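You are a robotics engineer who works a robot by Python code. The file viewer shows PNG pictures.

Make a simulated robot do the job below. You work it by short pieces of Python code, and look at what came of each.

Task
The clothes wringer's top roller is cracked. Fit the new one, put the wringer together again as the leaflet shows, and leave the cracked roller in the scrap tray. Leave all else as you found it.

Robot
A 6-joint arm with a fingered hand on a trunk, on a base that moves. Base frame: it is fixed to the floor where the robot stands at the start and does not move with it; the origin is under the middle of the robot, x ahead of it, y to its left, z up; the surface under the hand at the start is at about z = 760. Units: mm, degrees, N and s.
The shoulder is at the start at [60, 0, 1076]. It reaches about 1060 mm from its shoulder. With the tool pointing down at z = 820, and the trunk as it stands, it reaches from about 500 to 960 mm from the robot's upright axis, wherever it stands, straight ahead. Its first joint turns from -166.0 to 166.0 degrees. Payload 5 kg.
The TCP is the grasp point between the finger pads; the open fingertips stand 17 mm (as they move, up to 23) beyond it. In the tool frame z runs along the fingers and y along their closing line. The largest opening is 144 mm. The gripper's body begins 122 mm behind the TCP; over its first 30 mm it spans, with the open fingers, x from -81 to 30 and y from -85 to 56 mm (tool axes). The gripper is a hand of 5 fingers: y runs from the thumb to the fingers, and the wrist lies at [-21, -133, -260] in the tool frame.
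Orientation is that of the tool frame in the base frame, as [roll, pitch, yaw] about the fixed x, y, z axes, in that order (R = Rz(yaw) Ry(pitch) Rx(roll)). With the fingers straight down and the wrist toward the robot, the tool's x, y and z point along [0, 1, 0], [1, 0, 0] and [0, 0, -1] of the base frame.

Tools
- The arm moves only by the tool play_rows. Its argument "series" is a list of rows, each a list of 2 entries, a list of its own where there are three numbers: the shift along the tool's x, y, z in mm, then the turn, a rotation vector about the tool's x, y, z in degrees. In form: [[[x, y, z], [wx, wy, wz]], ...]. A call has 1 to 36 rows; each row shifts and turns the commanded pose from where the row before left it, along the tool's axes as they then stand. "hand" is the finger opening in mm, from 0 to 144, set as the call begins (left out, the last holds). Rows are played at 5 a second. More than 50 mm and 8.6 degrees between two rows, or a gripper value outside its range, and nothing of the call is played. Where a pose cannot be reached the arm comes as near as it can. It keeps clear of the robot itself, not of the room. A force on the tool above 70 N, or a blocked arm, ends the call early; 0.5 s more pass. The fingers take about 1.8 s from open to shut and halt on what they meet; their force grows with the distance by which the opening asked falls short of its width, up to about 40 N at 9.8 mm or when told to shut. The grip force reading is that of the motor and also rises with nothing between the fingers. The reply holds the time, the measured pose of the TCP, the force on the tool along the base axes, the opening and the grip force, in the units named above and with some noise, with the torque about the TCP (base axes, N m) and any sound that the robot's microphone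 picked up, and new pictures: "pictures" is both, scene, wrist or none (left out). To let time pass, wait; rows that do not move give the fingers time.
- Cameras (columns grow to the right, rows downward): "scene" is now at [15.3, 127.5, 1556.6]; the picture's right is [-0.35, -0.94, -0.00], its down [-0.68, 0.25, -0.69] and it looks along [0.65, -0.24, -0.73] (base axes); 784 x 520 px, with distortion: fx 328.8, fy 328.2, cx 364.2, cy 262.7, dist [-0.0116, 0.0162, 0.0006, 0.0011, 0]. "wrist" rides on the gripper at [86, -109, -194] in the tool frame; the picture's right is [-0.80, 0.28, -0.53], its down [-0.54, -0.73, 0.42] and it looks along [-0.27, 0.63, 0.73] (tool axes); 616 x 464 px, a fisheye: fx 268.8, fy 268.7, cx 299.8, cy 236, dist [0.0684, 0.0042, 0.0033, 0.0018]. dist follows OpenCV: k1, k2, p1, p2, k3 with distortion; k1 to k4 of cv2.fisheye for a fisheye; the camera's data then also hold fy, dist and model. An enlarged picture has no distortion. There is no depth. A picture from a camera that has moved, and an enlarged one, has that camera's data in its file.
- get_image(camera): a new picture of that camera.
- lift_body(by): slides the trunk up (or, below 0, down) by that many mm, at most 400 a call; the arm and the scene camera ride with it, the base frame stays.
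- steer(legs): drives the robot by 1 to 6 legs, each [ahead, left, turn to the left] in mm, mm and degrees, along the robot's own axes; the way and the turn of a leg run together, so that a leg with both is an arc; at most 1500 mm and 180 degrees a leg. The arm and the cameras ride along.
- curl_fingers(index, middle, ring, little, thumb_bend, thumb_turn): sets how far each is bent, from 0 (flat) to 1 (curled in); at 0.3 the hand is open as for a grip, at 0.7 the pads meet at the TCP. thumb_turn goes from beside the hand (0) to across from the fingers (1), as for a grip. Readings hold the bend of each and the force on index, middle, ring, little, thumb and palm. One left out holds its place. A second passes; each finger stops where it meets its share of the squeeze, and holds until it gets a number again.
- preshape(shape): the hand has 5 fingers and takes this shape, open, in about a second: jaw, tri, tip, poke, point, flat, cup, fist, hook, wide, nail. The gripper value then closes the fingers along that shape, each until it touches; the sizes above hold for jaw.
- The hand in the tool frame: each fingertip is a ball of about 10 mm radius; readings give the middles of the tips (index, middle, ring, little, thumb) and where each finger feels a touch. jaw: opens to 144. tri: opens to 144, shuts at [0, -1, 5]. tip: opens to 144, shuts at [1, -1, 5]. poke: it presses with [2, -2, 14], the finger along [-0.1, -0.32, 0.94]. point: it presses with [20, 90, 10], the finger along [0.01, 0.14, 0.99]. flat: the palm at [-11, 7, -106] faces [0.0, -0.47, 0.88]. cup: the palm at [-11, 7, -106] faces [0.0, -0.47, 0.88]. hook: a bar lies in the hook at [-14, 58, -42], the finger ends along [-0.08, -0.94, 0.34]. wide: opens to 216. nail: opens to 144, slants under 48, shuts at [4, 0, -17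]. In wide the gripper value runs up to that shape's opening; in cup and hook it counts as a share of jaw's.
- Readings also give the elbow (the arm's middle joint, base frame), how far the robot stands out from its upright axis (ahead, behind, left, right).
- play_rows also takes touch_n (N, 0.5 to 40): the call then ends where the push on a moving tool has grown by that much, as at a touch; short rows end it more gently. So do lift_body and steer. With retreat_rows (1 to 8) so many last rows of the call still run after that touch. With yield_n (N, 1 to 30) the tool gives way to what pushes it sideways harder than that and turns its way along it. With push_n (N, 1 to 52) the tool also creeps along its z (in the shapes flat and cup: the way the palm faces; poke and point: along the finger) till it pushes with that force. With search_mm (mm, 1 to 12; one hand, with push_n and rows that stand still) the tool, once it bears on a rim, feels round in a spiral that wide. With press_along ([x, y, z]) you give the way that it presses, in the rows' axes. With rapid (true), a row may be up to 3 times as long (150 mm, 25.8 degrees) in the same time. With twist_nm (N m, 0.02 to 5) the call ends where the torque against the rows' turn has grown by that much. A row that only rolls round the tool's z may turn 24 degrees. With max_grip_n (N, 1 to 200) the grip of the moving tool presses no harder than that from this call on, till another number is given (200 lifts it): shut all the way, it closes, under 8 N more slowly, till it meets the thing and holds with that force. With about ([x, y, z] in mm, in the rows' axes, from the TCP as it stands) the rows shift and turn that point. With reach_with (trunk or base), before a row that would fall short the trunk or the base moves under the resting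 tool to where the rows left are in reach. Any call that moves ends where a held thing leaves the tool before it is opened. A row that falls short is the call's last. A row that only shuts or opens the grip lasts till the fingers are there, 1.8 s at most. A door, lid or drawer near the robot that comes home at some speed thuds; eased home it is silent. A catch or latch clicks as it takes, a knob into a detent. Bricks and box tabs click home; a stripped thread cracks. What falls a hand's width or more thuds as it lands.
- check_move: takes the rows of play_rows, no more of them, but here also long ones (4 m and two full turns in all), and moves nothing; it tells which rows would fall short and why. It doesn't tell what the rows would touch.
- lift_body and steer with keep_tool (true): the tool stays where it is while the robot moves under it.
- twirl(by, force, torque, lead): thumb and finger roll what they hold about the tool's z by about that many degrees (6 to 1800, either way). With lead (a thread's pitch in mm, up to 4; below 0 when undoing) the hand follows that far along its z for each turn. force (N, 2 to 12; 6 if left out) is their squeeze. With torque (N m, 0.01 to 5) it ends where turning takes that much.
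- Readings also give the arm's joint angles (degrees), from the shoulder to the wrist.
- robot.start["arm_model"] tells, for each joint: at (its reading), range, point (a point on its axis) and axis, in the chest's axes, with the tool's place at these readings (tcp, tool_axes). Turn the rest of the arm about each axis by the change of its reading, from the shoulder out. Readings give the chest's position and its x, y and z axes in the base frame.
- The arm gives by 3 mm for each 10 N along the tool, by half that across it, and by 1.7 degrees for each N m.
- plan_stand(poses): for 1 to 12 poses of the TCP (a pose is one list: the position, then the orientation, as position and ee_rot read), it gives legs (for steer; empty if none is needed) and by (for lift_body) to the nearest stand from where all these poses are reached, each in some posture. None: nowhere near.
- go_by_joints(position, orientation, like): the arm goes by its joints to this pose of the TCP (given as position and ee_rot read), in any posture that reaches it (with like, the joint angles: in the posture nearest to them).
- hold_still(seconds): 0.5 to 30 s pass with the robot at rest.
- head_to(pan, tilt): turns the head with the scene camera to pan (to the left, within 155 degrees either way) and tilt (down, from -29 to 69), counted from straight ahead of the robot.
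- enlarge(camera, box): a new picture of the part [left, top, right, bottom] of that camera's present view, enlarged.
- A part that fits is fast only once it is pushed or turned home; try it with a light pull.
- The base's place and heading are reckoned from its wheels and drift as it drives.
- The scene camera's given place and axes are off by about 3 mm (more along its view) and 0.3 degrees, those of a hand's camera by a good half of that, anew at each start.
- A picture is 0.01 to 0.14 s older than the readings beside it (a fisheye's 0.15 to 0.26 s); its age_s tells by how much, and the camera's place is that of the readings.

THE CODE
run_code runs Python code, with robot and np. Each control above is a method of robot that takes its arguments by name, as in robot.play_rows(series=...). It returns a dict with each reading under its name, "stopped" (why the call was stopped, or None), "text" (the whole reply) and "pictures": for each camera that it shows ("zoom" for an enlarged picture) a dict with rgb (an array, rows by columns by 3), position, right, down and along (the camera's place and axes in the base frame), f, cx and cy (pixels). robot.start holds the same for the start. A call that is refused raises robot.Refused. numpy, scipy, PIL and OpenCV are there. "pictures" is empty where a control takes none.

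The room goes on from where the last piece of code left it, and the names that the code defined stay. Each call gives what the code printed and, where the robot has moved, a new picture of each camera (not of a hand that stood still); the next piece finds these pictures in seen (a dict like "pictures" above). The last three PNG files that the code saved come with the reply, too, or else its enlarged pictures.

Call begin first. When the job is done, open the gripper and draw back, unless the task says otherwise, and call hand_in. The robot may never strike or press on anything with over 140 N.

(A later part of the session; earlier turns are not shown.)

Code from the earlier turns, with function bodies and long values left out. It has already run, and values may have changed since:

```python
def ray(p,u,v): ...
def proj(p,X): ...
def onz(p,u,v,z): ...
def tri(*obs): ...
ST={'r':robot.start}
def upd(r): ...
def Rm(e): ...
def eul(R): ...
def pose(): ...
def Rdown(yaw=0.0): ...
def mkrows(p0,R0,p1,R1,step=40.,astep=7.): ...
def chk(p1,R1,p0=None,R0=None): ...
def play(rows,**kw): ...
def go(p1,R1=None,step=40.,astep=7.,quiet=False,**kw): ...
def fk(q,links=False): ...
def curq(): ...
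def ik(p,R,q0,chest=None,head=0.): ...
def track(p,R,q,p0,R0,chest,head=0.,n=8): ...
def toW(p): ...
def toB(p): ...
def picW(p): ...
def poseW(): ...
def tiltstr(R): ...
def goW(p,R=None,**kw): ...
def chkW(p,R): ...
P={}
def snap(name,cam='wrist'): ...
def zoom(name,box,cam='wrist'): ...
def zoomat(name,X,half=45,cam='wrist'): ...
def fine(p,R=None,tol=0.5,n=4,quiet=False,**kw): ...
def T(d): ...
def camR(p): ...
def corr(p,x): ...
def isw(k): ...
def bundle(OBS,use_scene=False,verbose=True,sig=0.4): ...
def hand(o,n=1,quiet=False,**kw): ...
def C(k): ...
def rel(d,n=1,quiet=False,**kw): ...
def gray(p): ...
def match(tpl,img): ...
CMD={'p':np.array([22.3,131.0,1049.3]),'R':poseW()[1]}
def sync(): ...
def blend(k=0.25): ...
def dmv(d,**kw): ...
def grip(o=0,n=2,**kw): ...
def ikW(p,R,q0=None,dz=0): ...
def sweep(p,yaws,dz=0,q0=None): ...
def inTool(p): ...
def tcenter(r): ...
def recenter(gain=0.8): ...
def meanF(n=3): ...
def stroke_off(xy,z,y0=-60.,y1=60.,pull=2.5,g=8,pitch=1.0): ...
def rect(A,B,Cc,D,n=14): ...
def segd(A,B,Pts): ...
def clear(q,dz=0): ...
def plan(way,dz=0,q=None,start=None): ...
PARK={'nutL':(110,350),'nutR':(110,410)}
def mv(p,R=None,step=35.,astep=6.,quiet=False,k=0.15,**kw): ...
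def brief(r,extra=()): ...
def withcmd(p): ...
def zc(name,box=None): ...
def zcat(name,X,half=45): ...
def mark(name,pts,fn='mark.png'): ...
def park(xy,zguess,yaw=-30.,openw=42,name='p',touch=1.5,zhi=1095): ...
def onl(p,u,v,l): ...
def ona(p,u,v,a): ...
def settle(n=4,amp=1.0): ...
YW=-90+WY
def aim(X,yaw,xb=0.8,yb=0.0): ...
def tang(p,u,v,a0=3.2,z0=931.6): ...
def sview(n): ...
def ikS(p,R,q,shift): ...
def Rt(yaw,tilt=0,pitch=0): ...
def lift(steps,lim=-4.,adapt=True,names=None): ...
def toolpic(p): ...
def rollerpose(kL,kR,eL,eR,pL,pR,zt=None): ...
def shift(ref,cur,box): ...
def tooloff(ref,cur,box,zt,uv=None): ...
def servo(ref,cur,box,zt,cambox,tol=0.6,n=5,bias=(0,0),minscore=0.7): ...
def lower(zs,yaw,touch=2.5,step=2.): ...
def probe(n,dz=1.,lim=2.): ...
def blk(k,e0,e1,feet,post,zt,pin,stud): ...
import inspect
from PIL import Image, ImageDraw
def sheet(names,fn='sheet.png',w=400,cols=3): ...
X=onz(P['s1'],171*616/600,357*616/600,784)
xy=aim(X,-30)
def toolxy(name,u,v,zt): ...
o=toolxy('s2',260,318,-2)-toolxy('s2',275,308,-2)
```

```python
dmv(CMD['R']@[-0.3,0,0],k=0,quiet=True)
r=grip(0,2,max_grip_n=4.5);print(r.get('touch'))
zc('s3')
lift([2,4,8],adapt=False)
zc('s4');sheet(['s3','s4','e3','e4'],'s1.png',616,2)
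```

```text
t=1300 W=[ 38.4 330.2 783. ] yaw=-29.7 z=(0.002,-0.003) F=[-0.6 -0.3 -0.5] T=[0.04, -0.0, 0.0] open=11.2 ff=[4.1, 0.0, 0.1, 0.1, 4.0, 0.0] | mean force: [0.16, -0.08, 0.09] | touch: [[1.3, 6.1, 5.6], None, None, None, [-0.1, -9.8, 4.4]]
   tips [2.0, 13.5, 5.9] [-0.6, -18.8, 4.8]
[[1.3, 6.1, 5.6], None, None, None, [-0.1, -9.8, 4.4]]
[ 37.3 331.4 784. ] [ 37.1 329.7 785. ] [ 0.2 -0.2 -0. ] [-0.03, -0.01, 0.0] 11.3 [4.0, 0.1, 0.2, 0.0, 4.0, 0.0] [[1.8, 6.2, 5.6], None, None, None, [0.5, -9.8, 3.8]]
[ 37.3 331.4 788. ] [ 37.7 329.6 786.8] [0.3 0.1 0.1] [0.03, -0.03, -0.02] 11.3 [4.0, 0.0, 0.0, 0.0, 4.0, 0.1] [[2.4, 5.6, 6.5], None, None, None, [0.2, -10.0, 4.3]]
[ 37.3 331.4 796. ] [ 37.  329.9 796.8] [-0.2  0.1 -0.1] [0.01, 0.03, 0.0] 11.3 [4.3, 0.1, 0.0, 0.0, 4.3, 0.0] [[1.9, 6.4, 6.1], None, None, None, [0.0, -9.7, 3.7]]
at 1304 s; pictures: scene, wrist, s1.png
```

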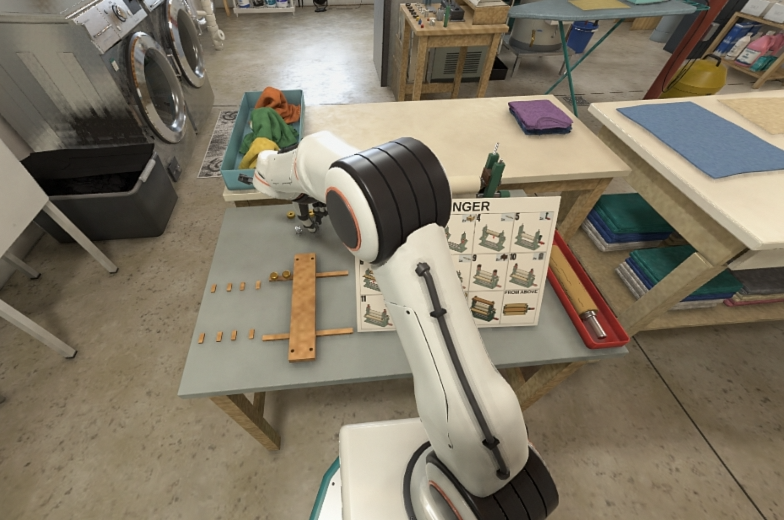

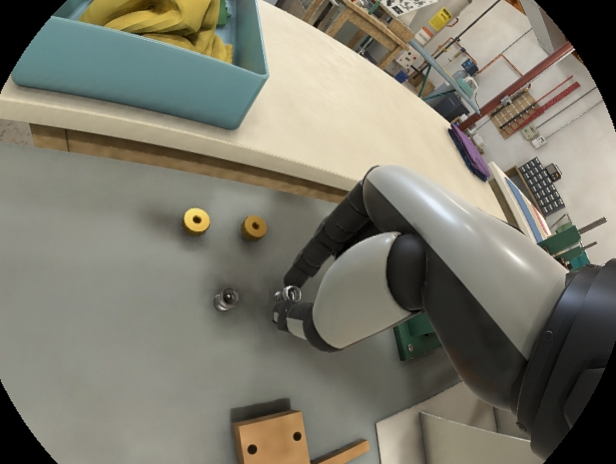

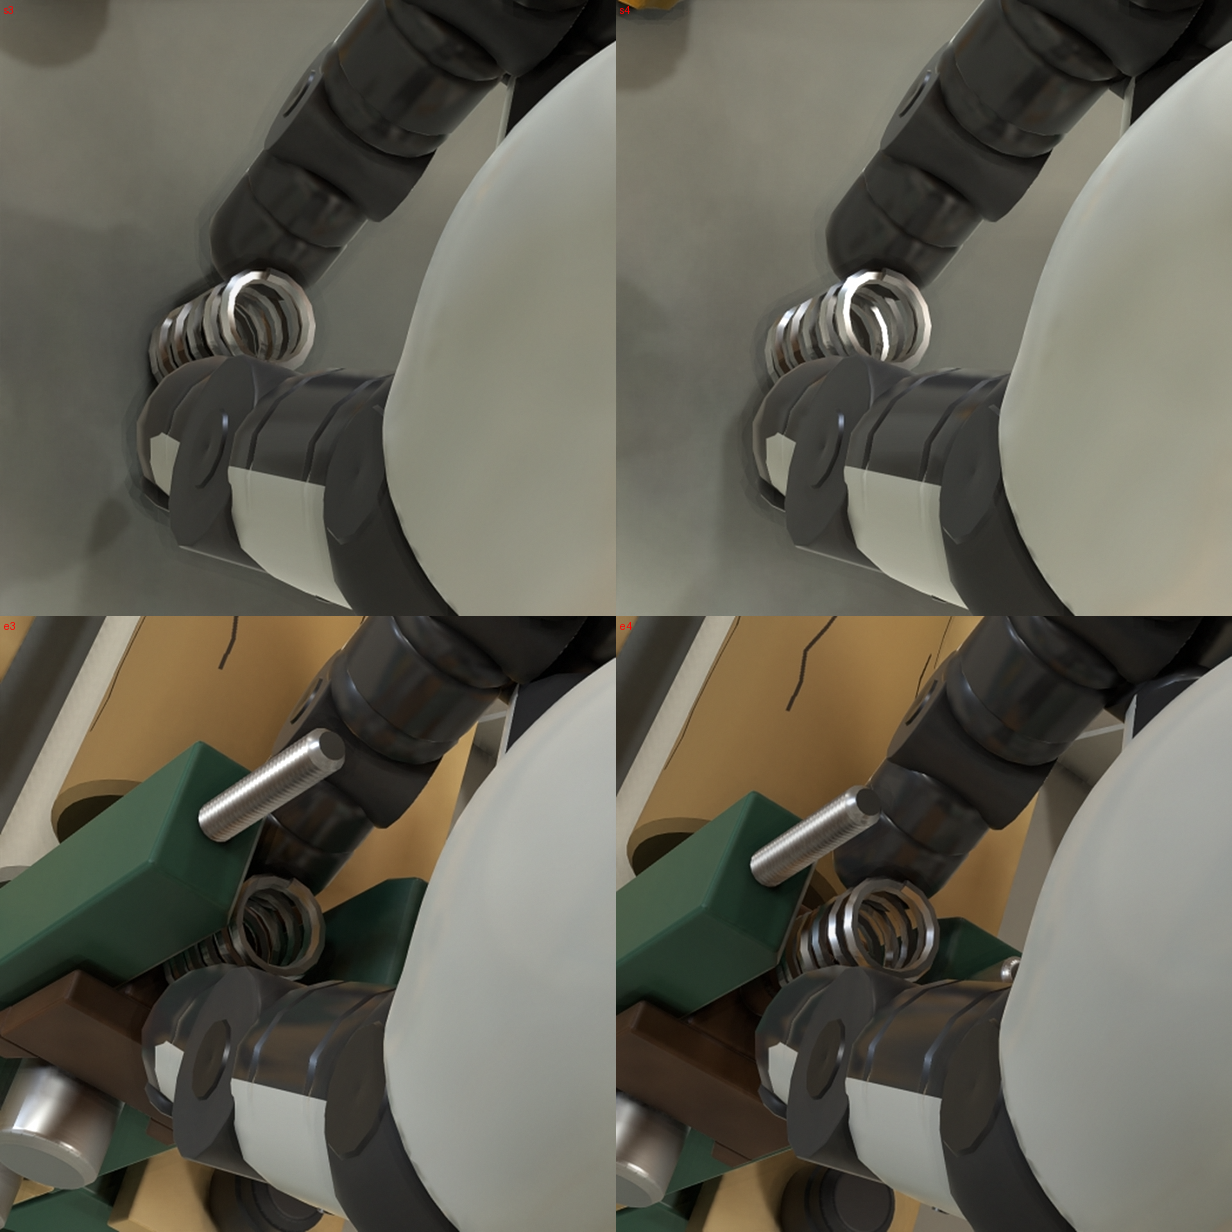

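```python
r=mv([37,331,860],-30,step=20,quiet=True)
r=mv([20,330,1078],-30,quiet=True)
r=mv([3.2,131.4,1078],YW)
r=mv([3.2,131.4,1045],YW,step=15,quiet=True);settle()
print(ST['r'].get('touch'))
zc('s5');zc('s6',[215,265,315,365])
sheet(['s5','s6','e5'],'s1.png',616,2)
for n in ['e2','e3','e4','e5']:
    p=P[n];print(n,p['position'],p['f'],p['cx'],p['cy'],p['along'])
print(P['s5']['position'],P['s5']['f'])
```

```text
t=1311 W=[   1.7  130.8 1077.6] yaw=-89.9 z=(0.003,0.000) F=[ 0.3  1.2 -0.6] T=[-0.0, -0.03, 0.0] open=11.4 ff=[4.5, 0.1, 0.0, 0.0, 4.4, 0.0] | touch: [[1.6, 6.9, 6.4], None, None, None, [0.5, -9.9, 3.8]]
  settle [0.4 0.  0.5] [-0.0, 0.2, 0.04]
[[1.7, 7.3, 5.4], None, None, None, [-0.3, -9.6, 3.2]]
e2 [  87.7  243.3 1182.5] 1570.4 306.4 -23.3 [-0.3 -0.6 -0.7]
e3 [  87.3  243.3 1182.5] 1570.4 306.4 -23.3 [-0.3 -0.6 -0.7]
e4 [  87.3  243.3 1202.5] 1570.4 306.4 -23.3 [-0.3 -0.6 -0.7]
e5 [  87.9  241.5 1263.5] 1840.8 654.1 -261.7 [-0.3 -0.6 -0.7]
[  87.9  240.8 1239.1] 1570.4
at 1314 s; pictures: scene, wrist, s1.png
```

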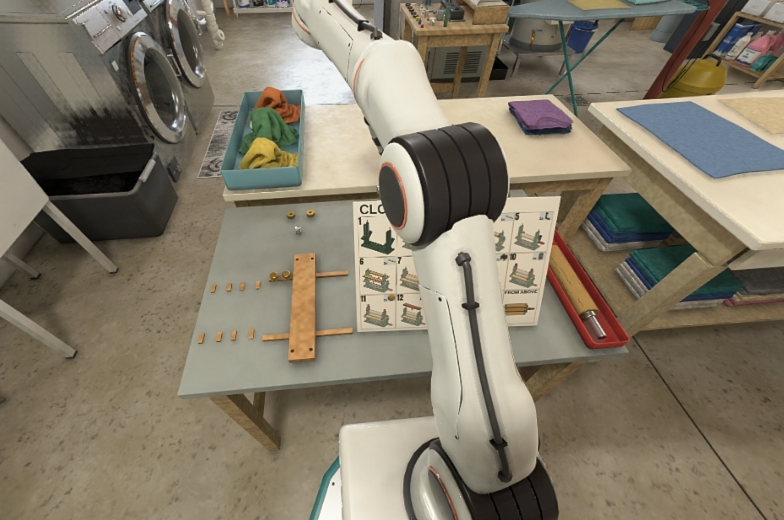

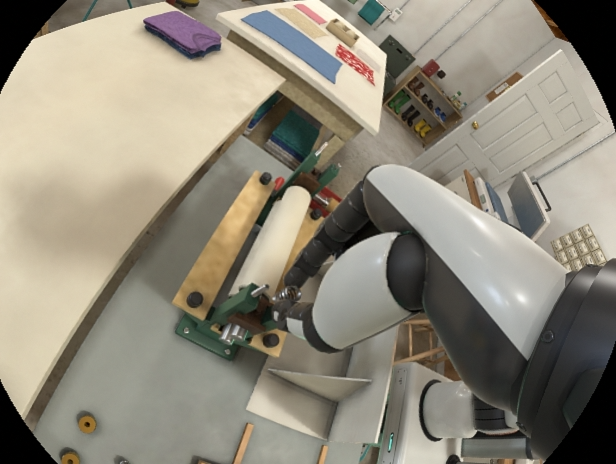

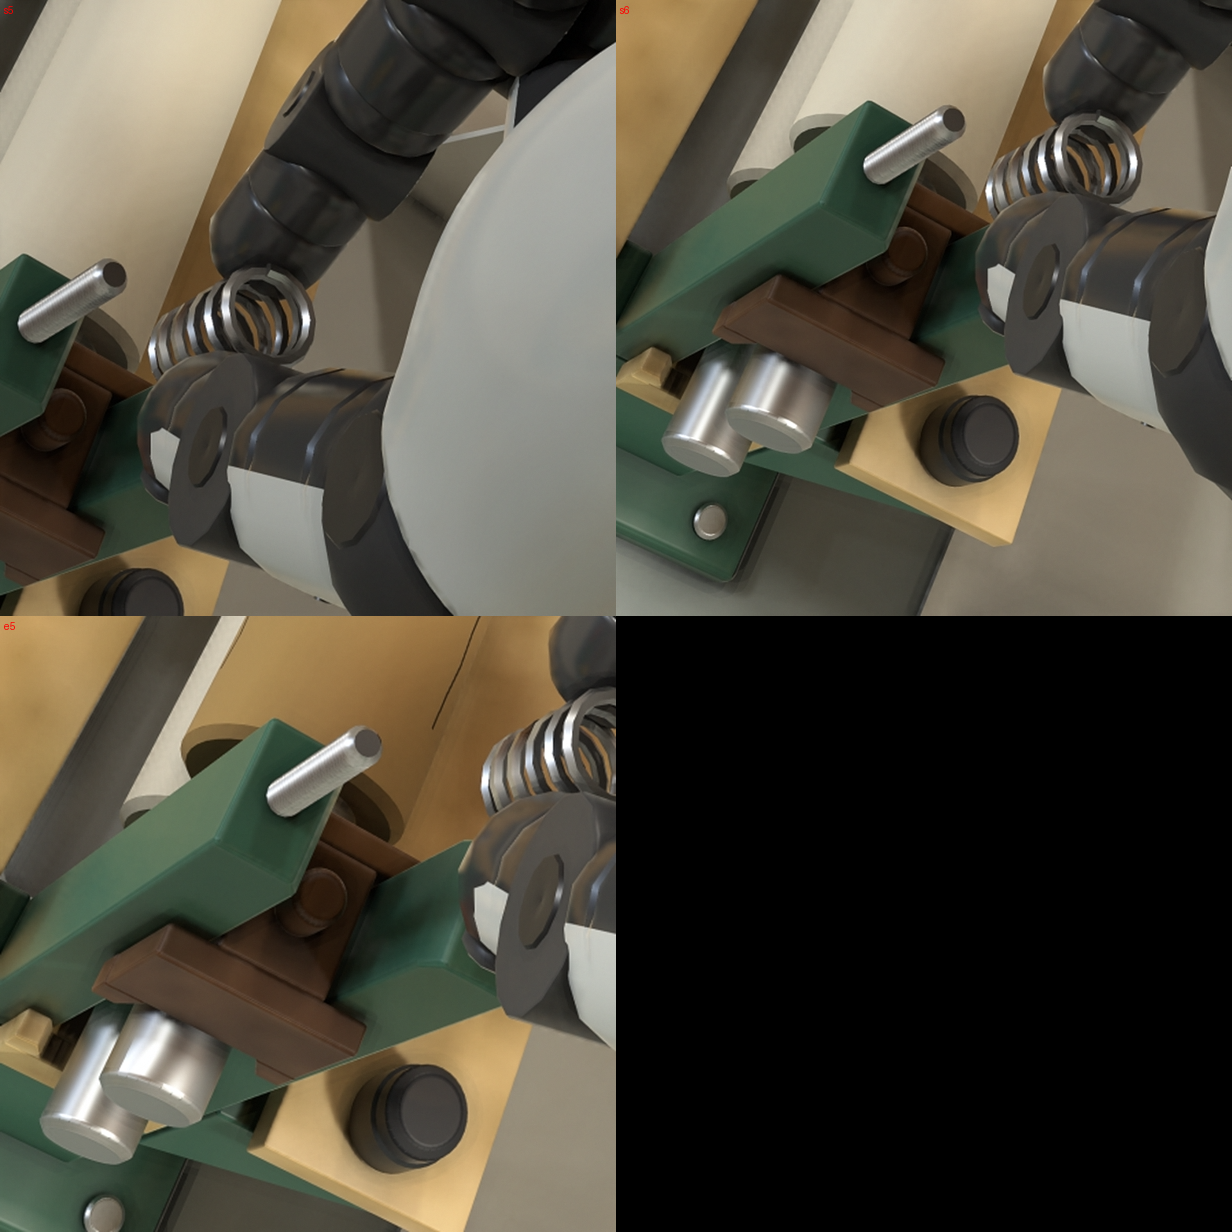

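```python
def crop(name,box,s=3,fn='c.png',gain=1.0,marks=()):
    a=np.clip(np.asarray(P[name]['rgb']).astype(float)*gain,0,255).astype('uint8')
    im=Image.fromarray(a).crop(box).resize(((box[2]-box[0])*s,(box[3]-box[1])*s),Image.BICUBIC);d=ImageDraw.Draw(im)
    for x in range((box[0]+19)//20*20,box[2],20): d.line([((x+.5-box[0])*s,0),((x+.5-box[0])*s,8)],fill=(0,255,0));d.text(((x-box[0])*s-8,9),str(x),fill=(0,255,0))
    for y in range((box[1]+19)//20*20,box[3],20): d.line([(0,(y+.5-box[1])*s),(8,(y+.5-box[1])*s)],fill=(0,255,0));d.text((9,(y-box[1])*s-4),str(y),fill=(0,255,0))
    for m in marks:
        u,v=(m[0]+.5-box[0])*s,(m[1]+.5-box[1])*s;d.ellipse([u-1.5,v-1.5,u+1.5,v+1.5],fill=(255,0,0) if len(m)<3 else m[2])
    im.save(fn)
def ring(pic,c,r,n=16,col=(255,0,0)):
    return [(*proj(pic,np.array(c,float)+[r*np.cos(t),r*np.sin(t),0]),col) for t in np.linspace(0,2*np.pi,n,endpoint=False)]
peg=onz(P['s6'],291,252,976.5);stud=onz(P['s6'],337,122,1030.5)
print(peg,onz(P['s5'],66,413,976.5),stud,onz(P['s5'],114,274,1030.5))
print('e5 peg',onz(P['e5'],322,280,976.5),'stud',onz(P['e5'],367,129,1030.5))
t=toolpic(P['s5'])
top=onz(t,267,316,-1.5);print(top)
mk=ring(P['s6'],peg,4.5,col=(0,255,255))+ring(P['s6'],peg-[0,0,9],5,col=(255,255,0))
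t6=toolpic(P['s6']);mk+=ring(t6,top,8.25)+ring(t6,top+[0,0,24],8.25,col=(0,255,0))
crop('s6',(230,80,550,320),3,'c.png',1.5,mk)
```

```text
[  5.  132.5 976.5] [  4.8 131.9 976.5] [  23.6  132.2 1030.5] [  23.6  131.7 1030.5]
e5 peg [  3.1 130.9 976.5] stud [  22.   129.9 1030.5]
[ 1.3 -2.  -1.5]
at 1314 s; pictures: c.png
```

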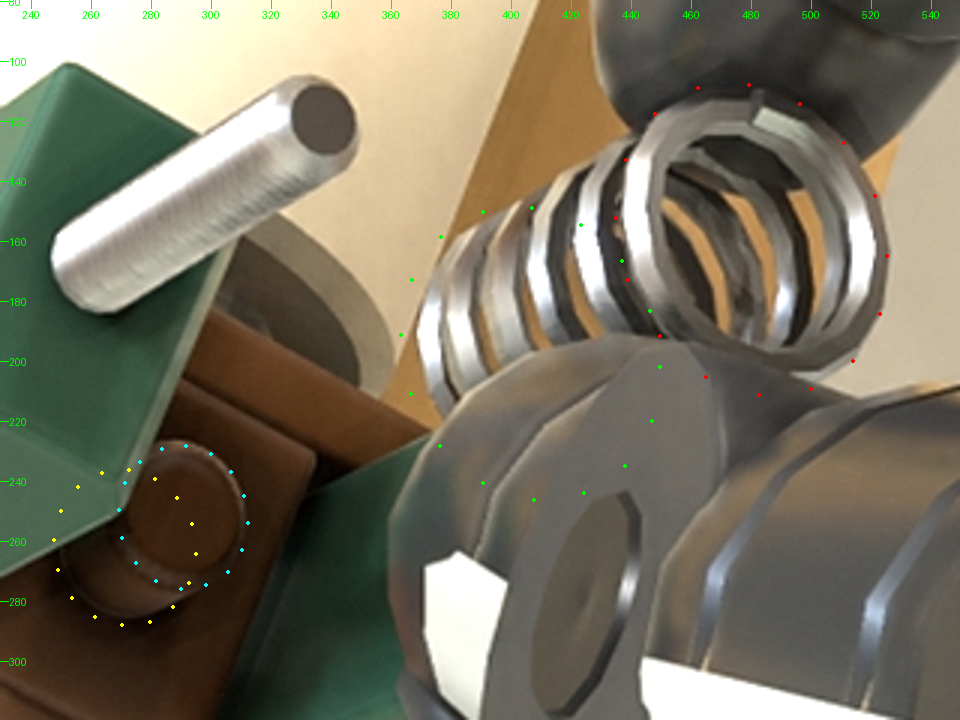

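```python
pegL=np.array([4.8,131.9]);studL=np.array([23.6,131.8])
sp=np.array([1.2,-1.7,0])
xy=pegL-(Rdown(YW)@sp)[:2];print(xy)
r=mv([*xy,1020],YW,step=8,quiet=True,k=0)
lower([1010,1002],YW,step=2)
zc('s7');sheet(['s7','e4'],'s1.png',616,2)
```

```text
[  3.6 130.2]
[   3.6  130.2 1010. ] [   2.9  130.3 1009.8] [ 0.1  0.  -0. ] [-0.03, 0.02, 0.0] 12.2 [4.6, 0.0, 0.0, 0.0, 4.5, 0.1] 
[   3.6  130.2 1002. ] [   3.2  130.6 1001.9] [ 0.   0.  -0.1] [0.01, -0.02, -0.02] 12.2 [4.5, 0.0, 0.0, 0.1, 4.5, 0.0]
at 1319 s; pictures: scene, wrist, s1.png
```

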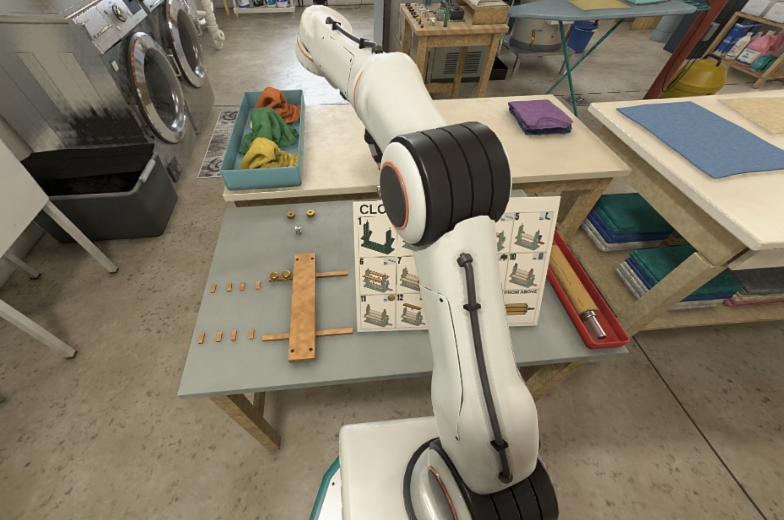

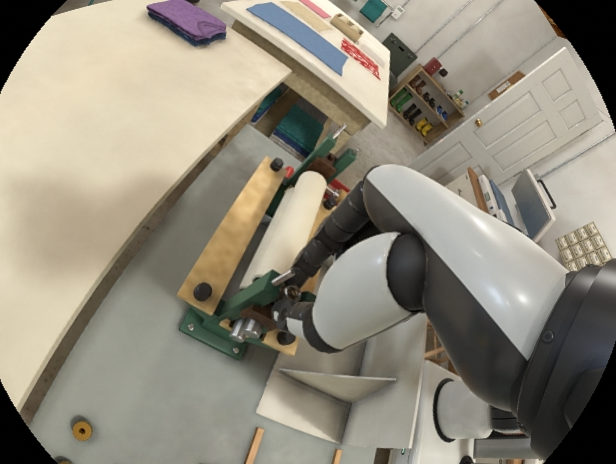

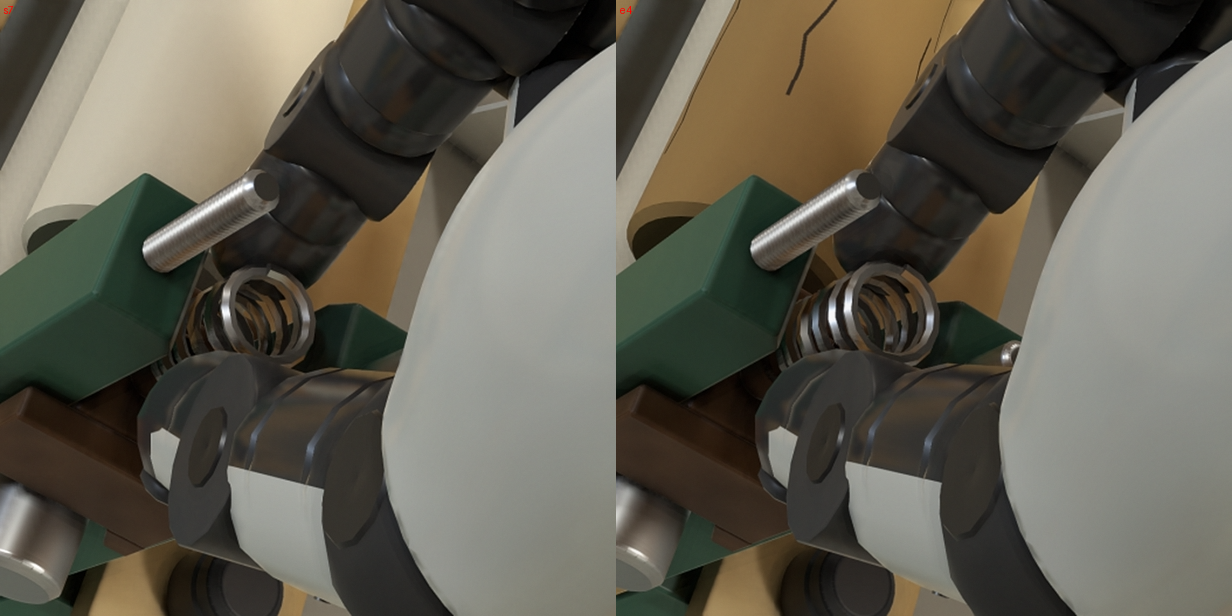

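```python
print(onz(P['s7'],266,186,1030.5), 'e4',onz(P['e4'],251,186,1030.5),'e3',onz(P['e3'],331,131,1030.5))
print('tool: s7 stud',toolxy('s7',266,186,-28.5),'spring',toolxy('s7',268,315,-1.5))
print('tool: e3 stud',toolxy('e3',331,131,-42),'spring',toolxy('e3',277,311,-2))
print('tool: e4 stud',toolxy('e4',251,186,-22),'spring',toolxy('e4',276,313,-2))
```

```text
[  23.   131.  1030.5] e4 [  21.5  131.6 1030.5] e3 [  21.7  131.2 1030.5]
tool: s7 stud [ 19.4  -0.7 -28.5] spring [ 1.2 -1.8 -1.5]
tool: e3 stud [ 19.1   2.7 -42. ] spring [ 0.3 -0.7 -2. ]
tool: e4 stud [ 18.8   2.3 -22. ] spring [ 0.3 -1.1 -2. ]
at 1319 s; pictures: none, as the robot has not moved
```

```python
dmv([-0.3,0,0],k=0,quiet=True)
def probe2(n,dz=1.,lim=1.2):
    for i in range(n):
        dmv([0,0,-dz],k=0,quiet=True);F,r=meanF(3);print(CMD['p'],poseW()[0],F,r['opening'],r['finger forces'][0],r['finger forces'][4],tcenter(r))
        if F[2]>lim: return False
        if np.linalg.norm(F[:2])>1.0: dmv([*np.clip(F[:2]*0.3,-0.7,0.7),0],k=0,quiet=True)
    return True
probe2(8)
zc('s8');sheet(['s7','s8'],'s1.png',616,2)
```

```text
[   3.3  130.2 1001. ] [   3.   131.1 1001.1] [ 0.4  0.  -0.1] 12.2 4.5 4.4 [ 1.2 -1.1  5. ]
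[   3.3  130.2 1000. ] [   2.5  130.4 1000.5] [-0.3  0.4  0.3] 12.2 4.4 4.5 [ 1.  -1.6  5.3]
[  3.3 130.2 999. ] [  3.  130.8 998.8] [ 0.1 -0.3  0.1] 12.2 4.5 4.5 [ 0.6 -2.2  5.1]
[  3.3 130.2 998. ] [  2.1 130.5 996. ] [-0.1 -0.3 -0.4] 12.2 4.5 4.4 [ 1.2 -1.4  4.9]
[  3.3 130.2 997. ] [  2.6 128.  996.4] [-0.2 -0.2 -0.2] 11.8 4.0 3.9 [ 1.4 -1.8  5.3]
[  3.3 130.2 996. ] [  2.  131.4 995.2] [-0.2  0.1 -0.2] 11.8 4.1 3.9 [ 1.  -1.5  5.2]
[  3.3 130.2 995. ] [  2.6 131.8 993.4] [ 0.3 -0.2 -0. ] 11.8 4.0 3.9 [ 0.8 -2.4  5.2]
[  3.3 130.2 994. ] [  2.2 129.6 994.2] [ 0.1 -0.4  0. ] 11.8 4.0 4.0 [ 1.1 -1.8  4.8]
at 1329 s; pictures: scene, wrist, s1.png
```

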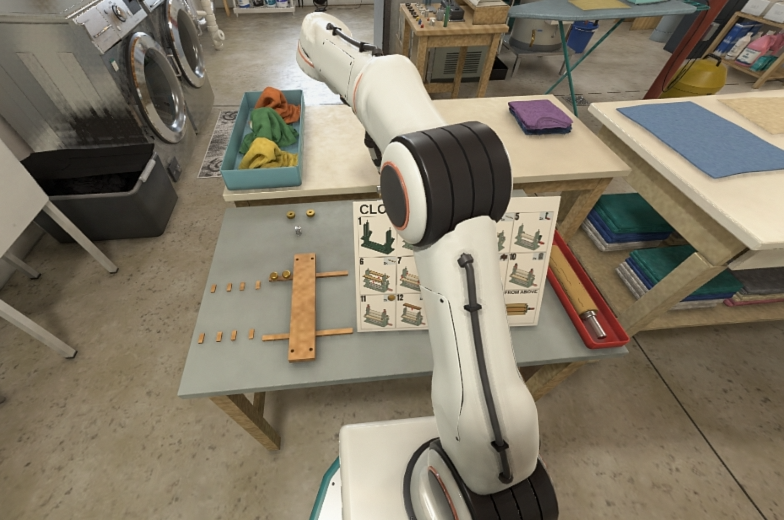

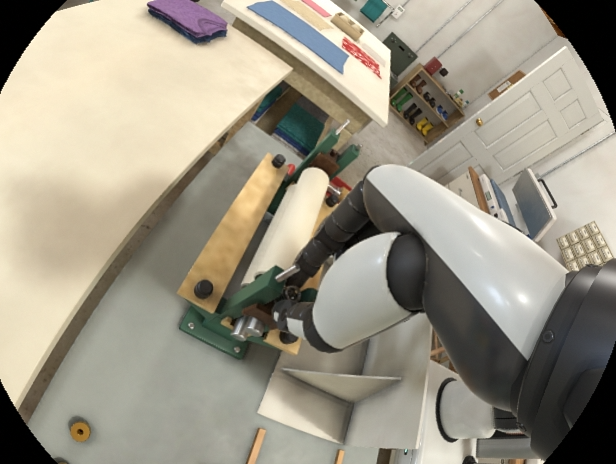

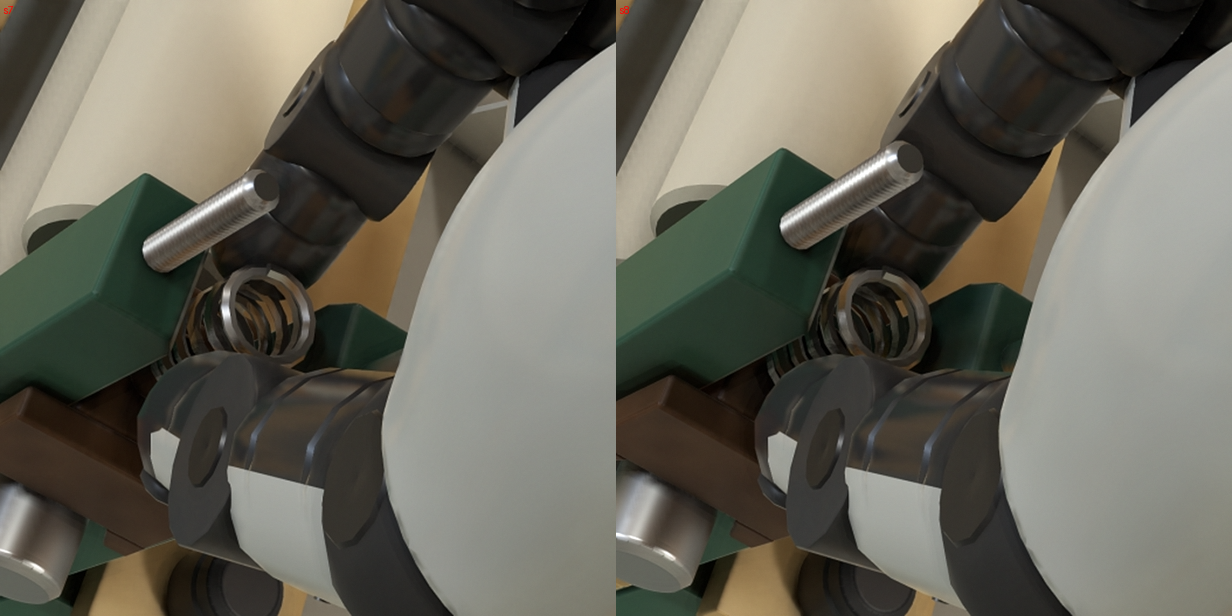

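```python
probe2(7,lim=1.2)
zc('s9');sheet(['s9','e3'],'s1.png',616,2)
```

```text
[  3.3 130.2 993. ] [  2.  130.4 992. ] [-0.   0.2 -0.1] 10.3 4.4 4.3 [ 0.8 -1.5  4.8]
[  3.3 130.2 992. ] [  2.1 129.8 991. ] [ 0.2  0.  -0.3] 10.6 4.6 4.5 [ 0.9 -2.2  4.6]
[  3.3 130.2 991. ] [  2.4 129.5 990.8] [ 0.2 -0.1 -0.3] 11.7 4.6 4.7 [ 1.8 -2.1  4.8]
[  3.3 130.2 990. ] [  2.6 130.2 989.1] [-0.1 -0.   0. ] 11.7 4.7 4.4 [ 1.4 -2.1  5.5]
[  3.3 130.2 989. ] [  2.5 130.3 989.1] [ 0.  -0.1  0. ] 10.7 4.5 4.5 [ 1.  -1.4  5. ]
[  3.3 130.2 988. ] [  1.4 129.9 989.7] [-0.3  0.8  2.9] 10.7 4.3 5.2 [ 1.1 -2.4  5. ]
at 1337 s; pictures: scene, wrist, s1.png
```

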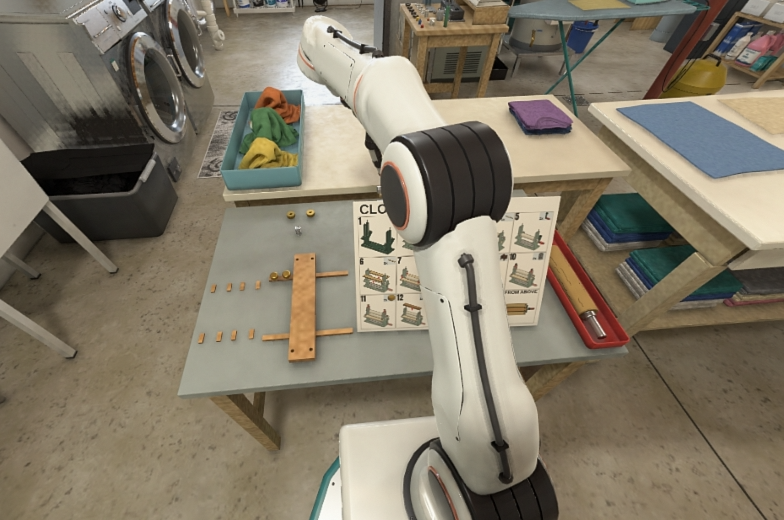

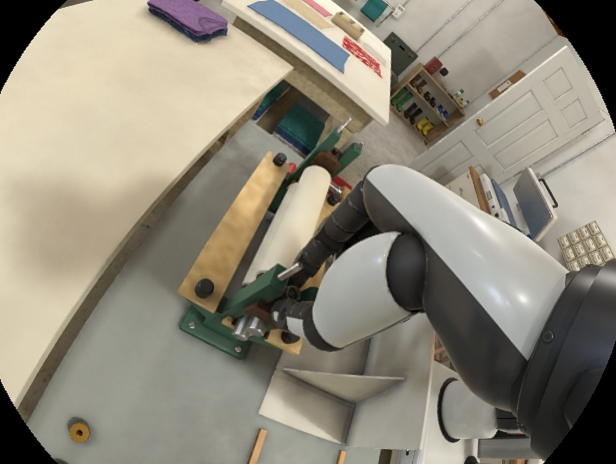

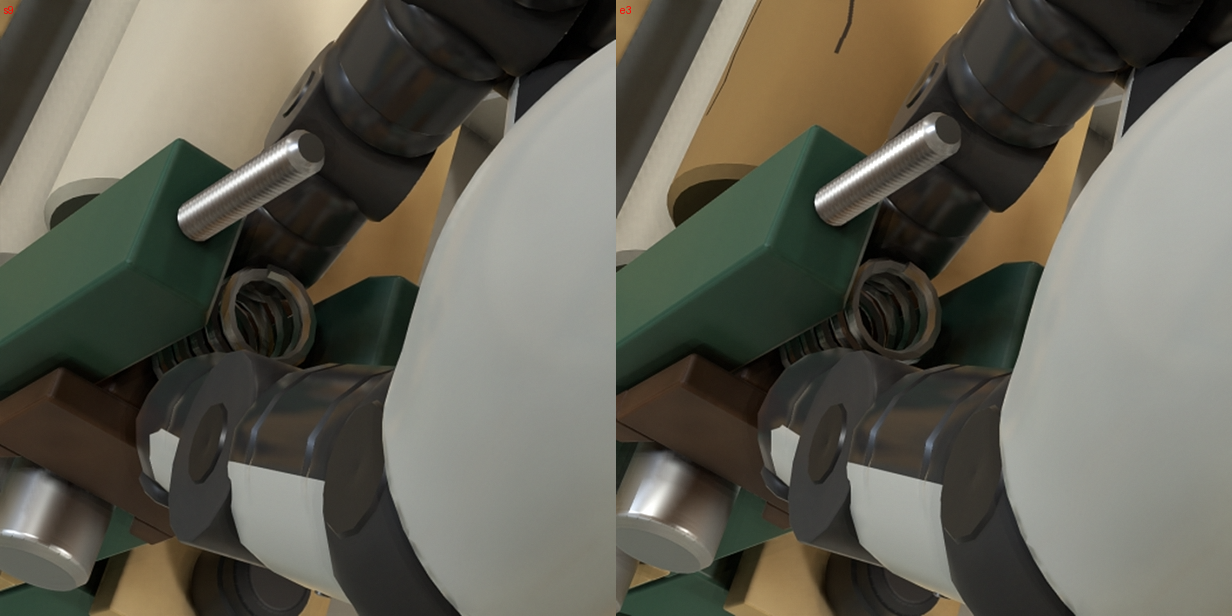

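```python
dmv([0,0,0.5],k=0,quiet=True)
hand(22,2);hand(36,2)
zc('s10')
r=mv([*CMD['p'][:2],1010],step=5,quiet=True,k=0,touch_n=4);print(r['stopped'])
r=mv([*CMD['p'][:2],1045],step=12,quiet=True,k=0)
zc('s11',[215,265,315,365])
sheet(['s10','e2','s11','s6'],'s1.png',616,2)
```

```text
t=1339 W=[  1.8 130.3 987.3] yaw=-89.6 z=(-0.009,0.002) F=[ 0.1 -0.2  0.3] T=[-0.02, -0.01, 0.01] open=20.2 ff=[0.0, 0.0, 0.1, 0.0, 0.0, 0.1] | mean force: [0.01, 0.05, 0.47] | fingertips: [[1.3, 20.7, 6.3], [-12.0, -5.0, -68.0], [-35.3, -8.6, -81.0], [-52.1, -9.6, -89.6], [0.4, -21.5, 5.0]]
t=1340 W=[  1.8 130.3 987.3] yaw=-89.6 z=(-0.009,0.002) F=[-1.   0.5  0.4] T=[0.04, 0.01, 0.01] open=32.8 ff=[0.0, 0.0, 0.0, 0.0, 0.0, 0.0] | mean force: [0.13, -0.14, -0.08] | fingertips: [[0.8, 28.4, 6.3], [-11.9, -6.7, -66.7], [-35.2, -9.6, -78.5], [-51.2, -11.6, -87.0], [-0.3, -29.1, 5.2]]
None
at 1342 s; pictures: scene, wrist, s1.png
```

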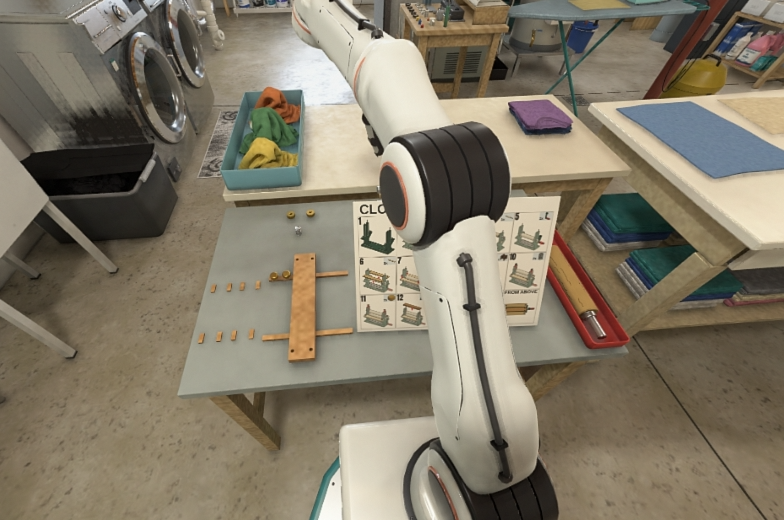

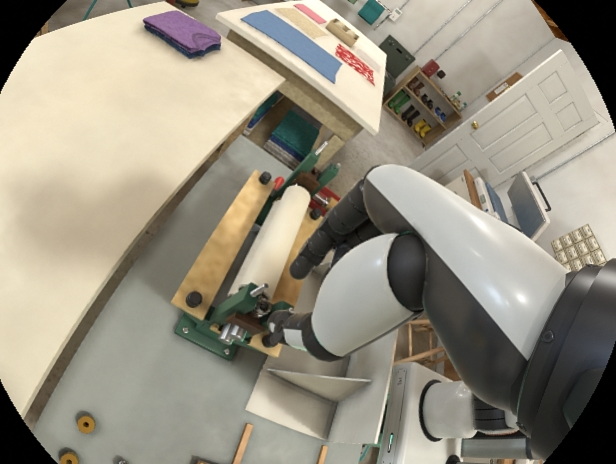

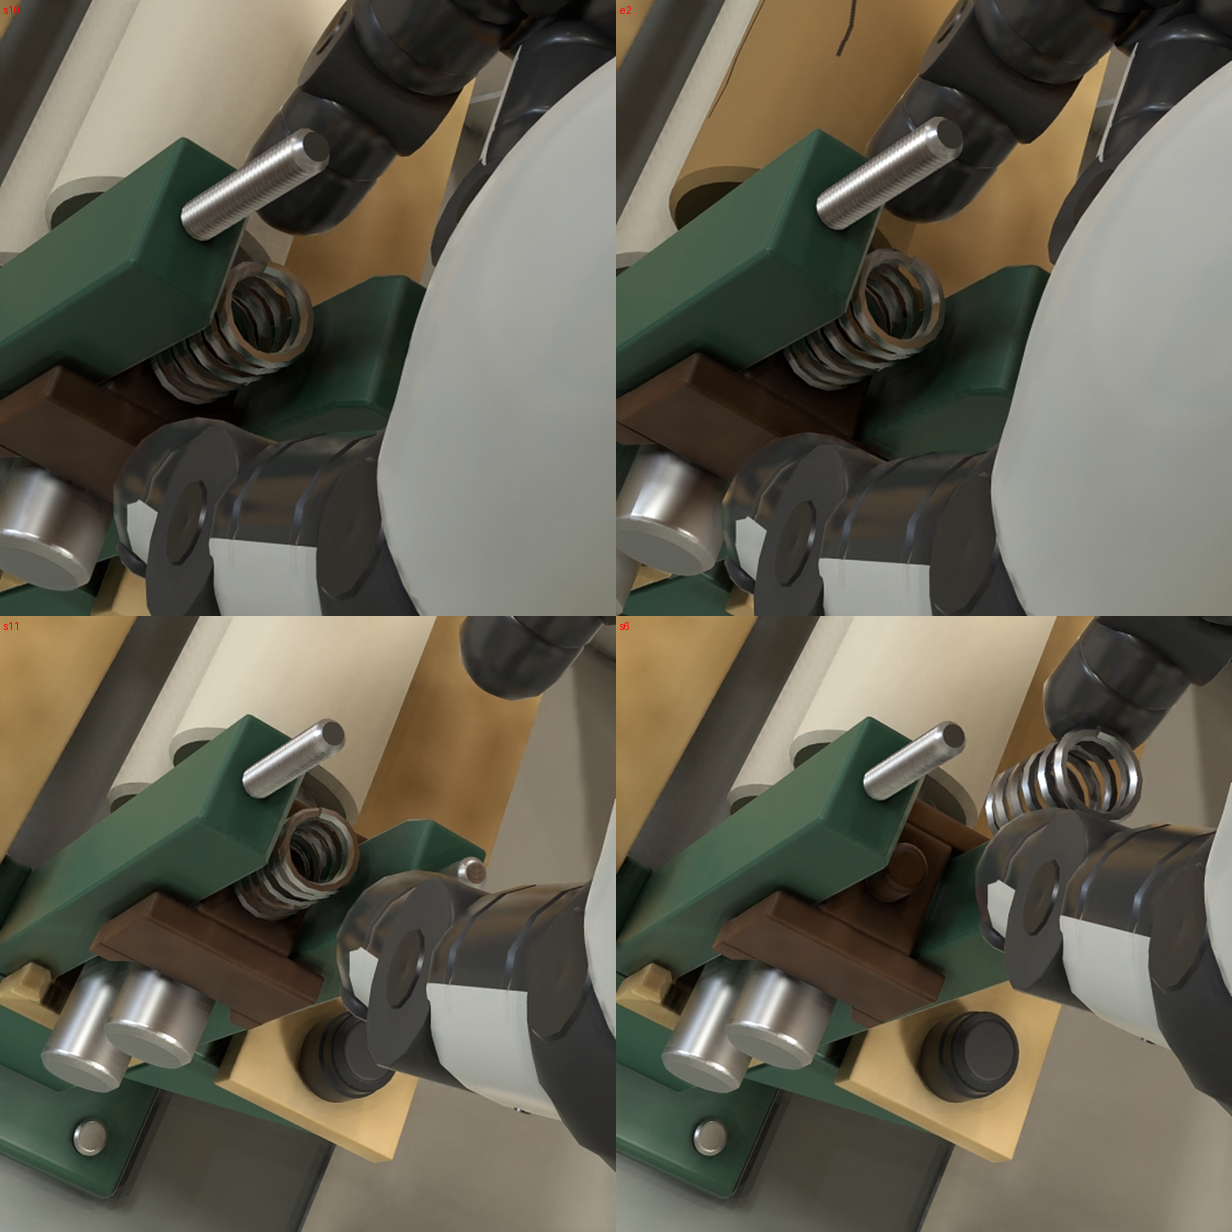

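```python
r=mv([3.3,130.2,1080],YW,quiet=True)
r=mv([20,330,1078],-30,quiet=True);hand(40,1,quiet=True)
r=mv([35.5,383.5,860],-30,quiet=True)
r=mv([35.5,383.5,812],-30,step=15,quiet=True);settle()
zc('t1')
print(tooloff('s1','t1',(120,310,225,425),28))
sheet(['t1','s1'],'s1.png',616,2)
```

```text
settle [-1.3 -0.7 -0.4] [0.1, -0.3, -0.1]
  match 0.64 px [  3.8 -18.6] tool offset [0.5 3.1 0. ]
[0.5 3.1 0. ]
at 1352 s; pictures: scene, wrist, s1.png
```

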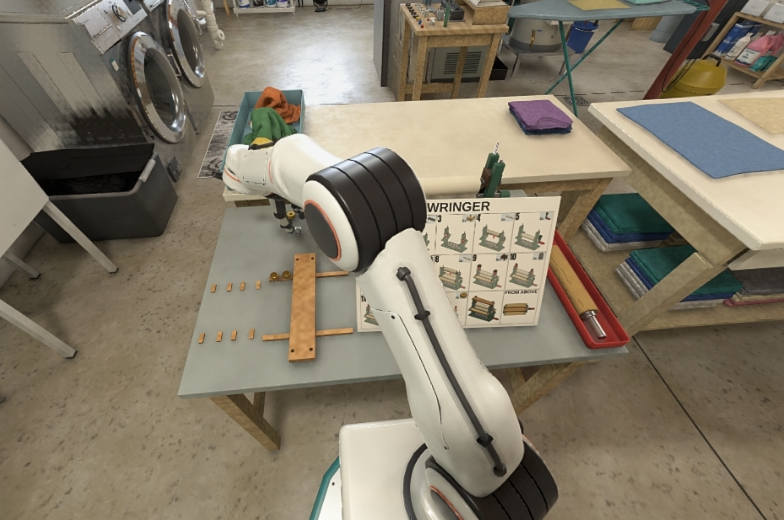

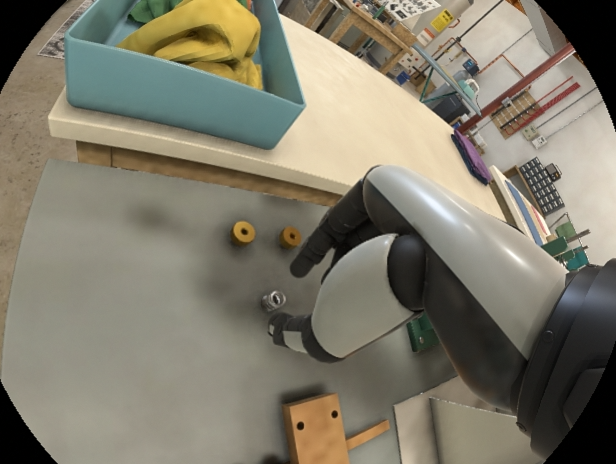

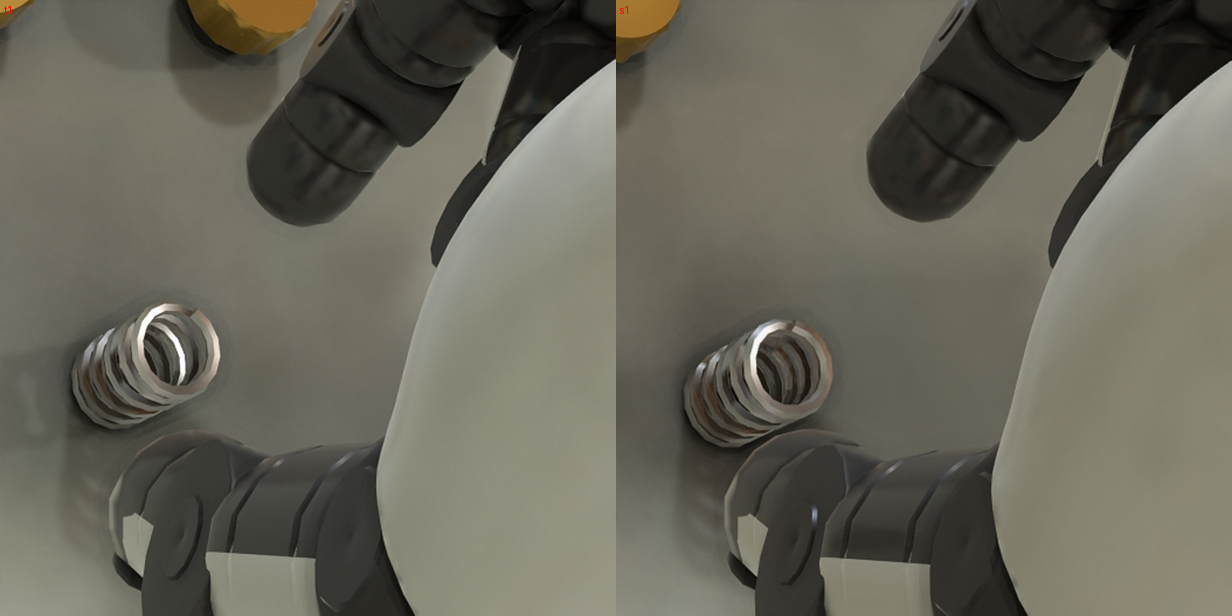

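```python
X=onz(P['t1'],179,348,784);xy=aim(X,-30,0.8,-1.5);print(X,xy)
r=mv([*xy,795],-30,step=8,quiet=True,k=0)
r=mv([*xy,782],-30,step=4,k=0,touch_n=3);hand(40,1,quiet=True)
zc('t2');sheet(['t2','s2'],'s1.png',616,2)
```

```text
[ 36.8 384.3 784. ] [ 37.7 382.9]
t=1355 W=[ 39.4 382.8 782.1] yaw=-29.8 z=(0.003,0.006) F=[-0.3 -0.4  0.3] T=[0.01, 0.01, 0.03] open=36.4 ff=[0.0, 0.0, 0.1, 0.0, 0.1, 0.0]
at 1355 s; pictures: scene, wrist, s1.png
```

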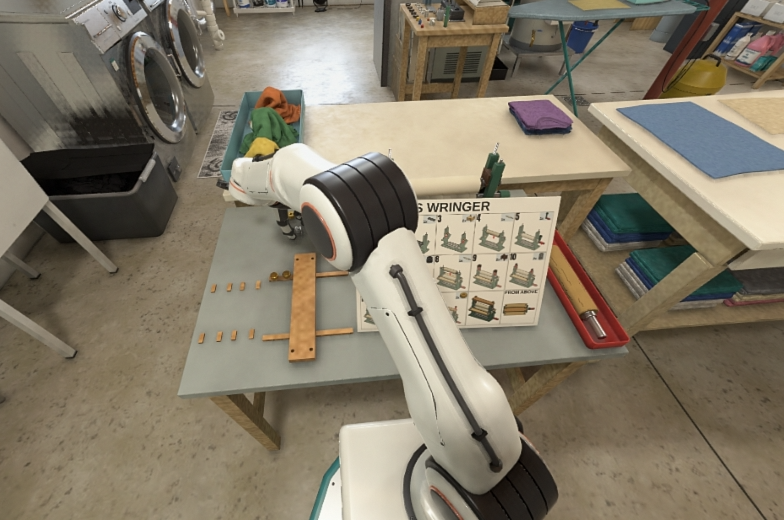

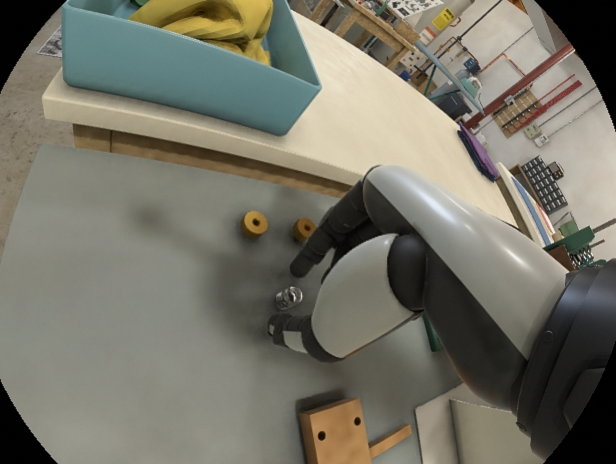

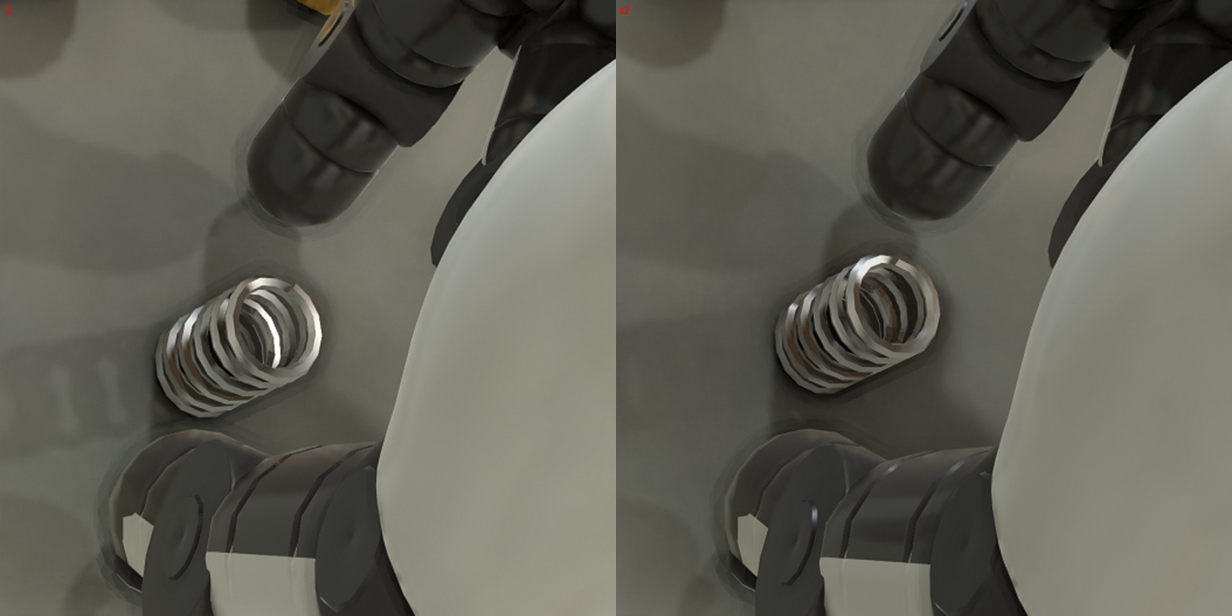

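```python
o=toolxy('t2',274,329,-1.5)-toolxy('t2',271,314,-1.5);print(o)
mv(CMD['p']+(CMD['R']@[o[0],o[1],0])*[1,1,0],k=0);hand(40,2,quiet=True)
zc('t2b');d,s=shift('t2','t2b',(150,275,325,418));print(d,s)
o=toolxy('t2',274+d[0],329+d[1],-1.5)-toolxy('t2',271,314,-1.5);print(o)
assert abs(o[0])<0.8 and abs(o[1])<1.5
r=grip(0,2,max_grip_n=4.5)
zc('t3')
lift([2,4,8],adapt=False)
zc('t4');sheet(['t2b','t3','t4','s4'],'s1.png',616,2)
```

```text
[-1.2 -1.9 -0. ]
t=1356 W=[ 35.9 383.6 782.2] yaw=-29.8 z=(0.005,0.005) F=[-0.2 -0.2 -0.6] T=[0.01, 0.02, 0.01] open=36.4 ff=[0.0, 0.0, 0.0, 0.1, 0.0, 0.0]
[ -4.7 -18.7] 0.922762393951416
[ 0.4  0.4 -0. ]
t=1358 W=[ 36.2 383.6 782.5] yaw=-29.8 z=(0.003,0.006) F=[0.2 0.8 0.4] T=[-0.02, -0.02, 0.04] open=7.4 ff=[5.9, 0.1, 0.1, 0.0, 5.8, 0.0] | mean force: [0.02, 0.14, 0.23] | touch: [[0.0, 7.7, 6.2], None, None, None, [2.0, -10.9, 4.4]]
   tips [1.3, 14.0, 6.4] [0.7, -19.2, 4.8]
[ 35.5 382.7 784. ] [ 35.4 382.6 784.5] [-0.  -0.1 -0.1] [0.03, -0.04, 0.02] 7.4 [5.8, 0.0, 0.0, 0.1, 5.9, 0.0] [[0.1, 7.0, 6.4], None, None, None, [1.7, -10.1, 5.3]]
[ 35.5 382.7 788. ] [ 35.7 385.2 788.4] [-0.   0.2 -0.1] [0.03, 0.01, -0.02] 7.4 [5.9, 0.1, 0.0, 0.1, 5.7, 0.0] [[-0.1, 6.7, 6.2], None, None, None, [2.0, -9.6, 4.9]]
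[ 35.5 382.7 796. ] [ 34.4 383.9 798. ] [-0.1 -0.2  0. ] [0.0, -0.02, -0.02] 7.4 [5.9, 0.0, 0.1, 0.0, 5.8, 0.0] [[0.5, 7.3, 5.6], None, None, None, [2.1, -10.5, 5.1]]
at 1362 s; pictures: scene, wrist, s1.png
```

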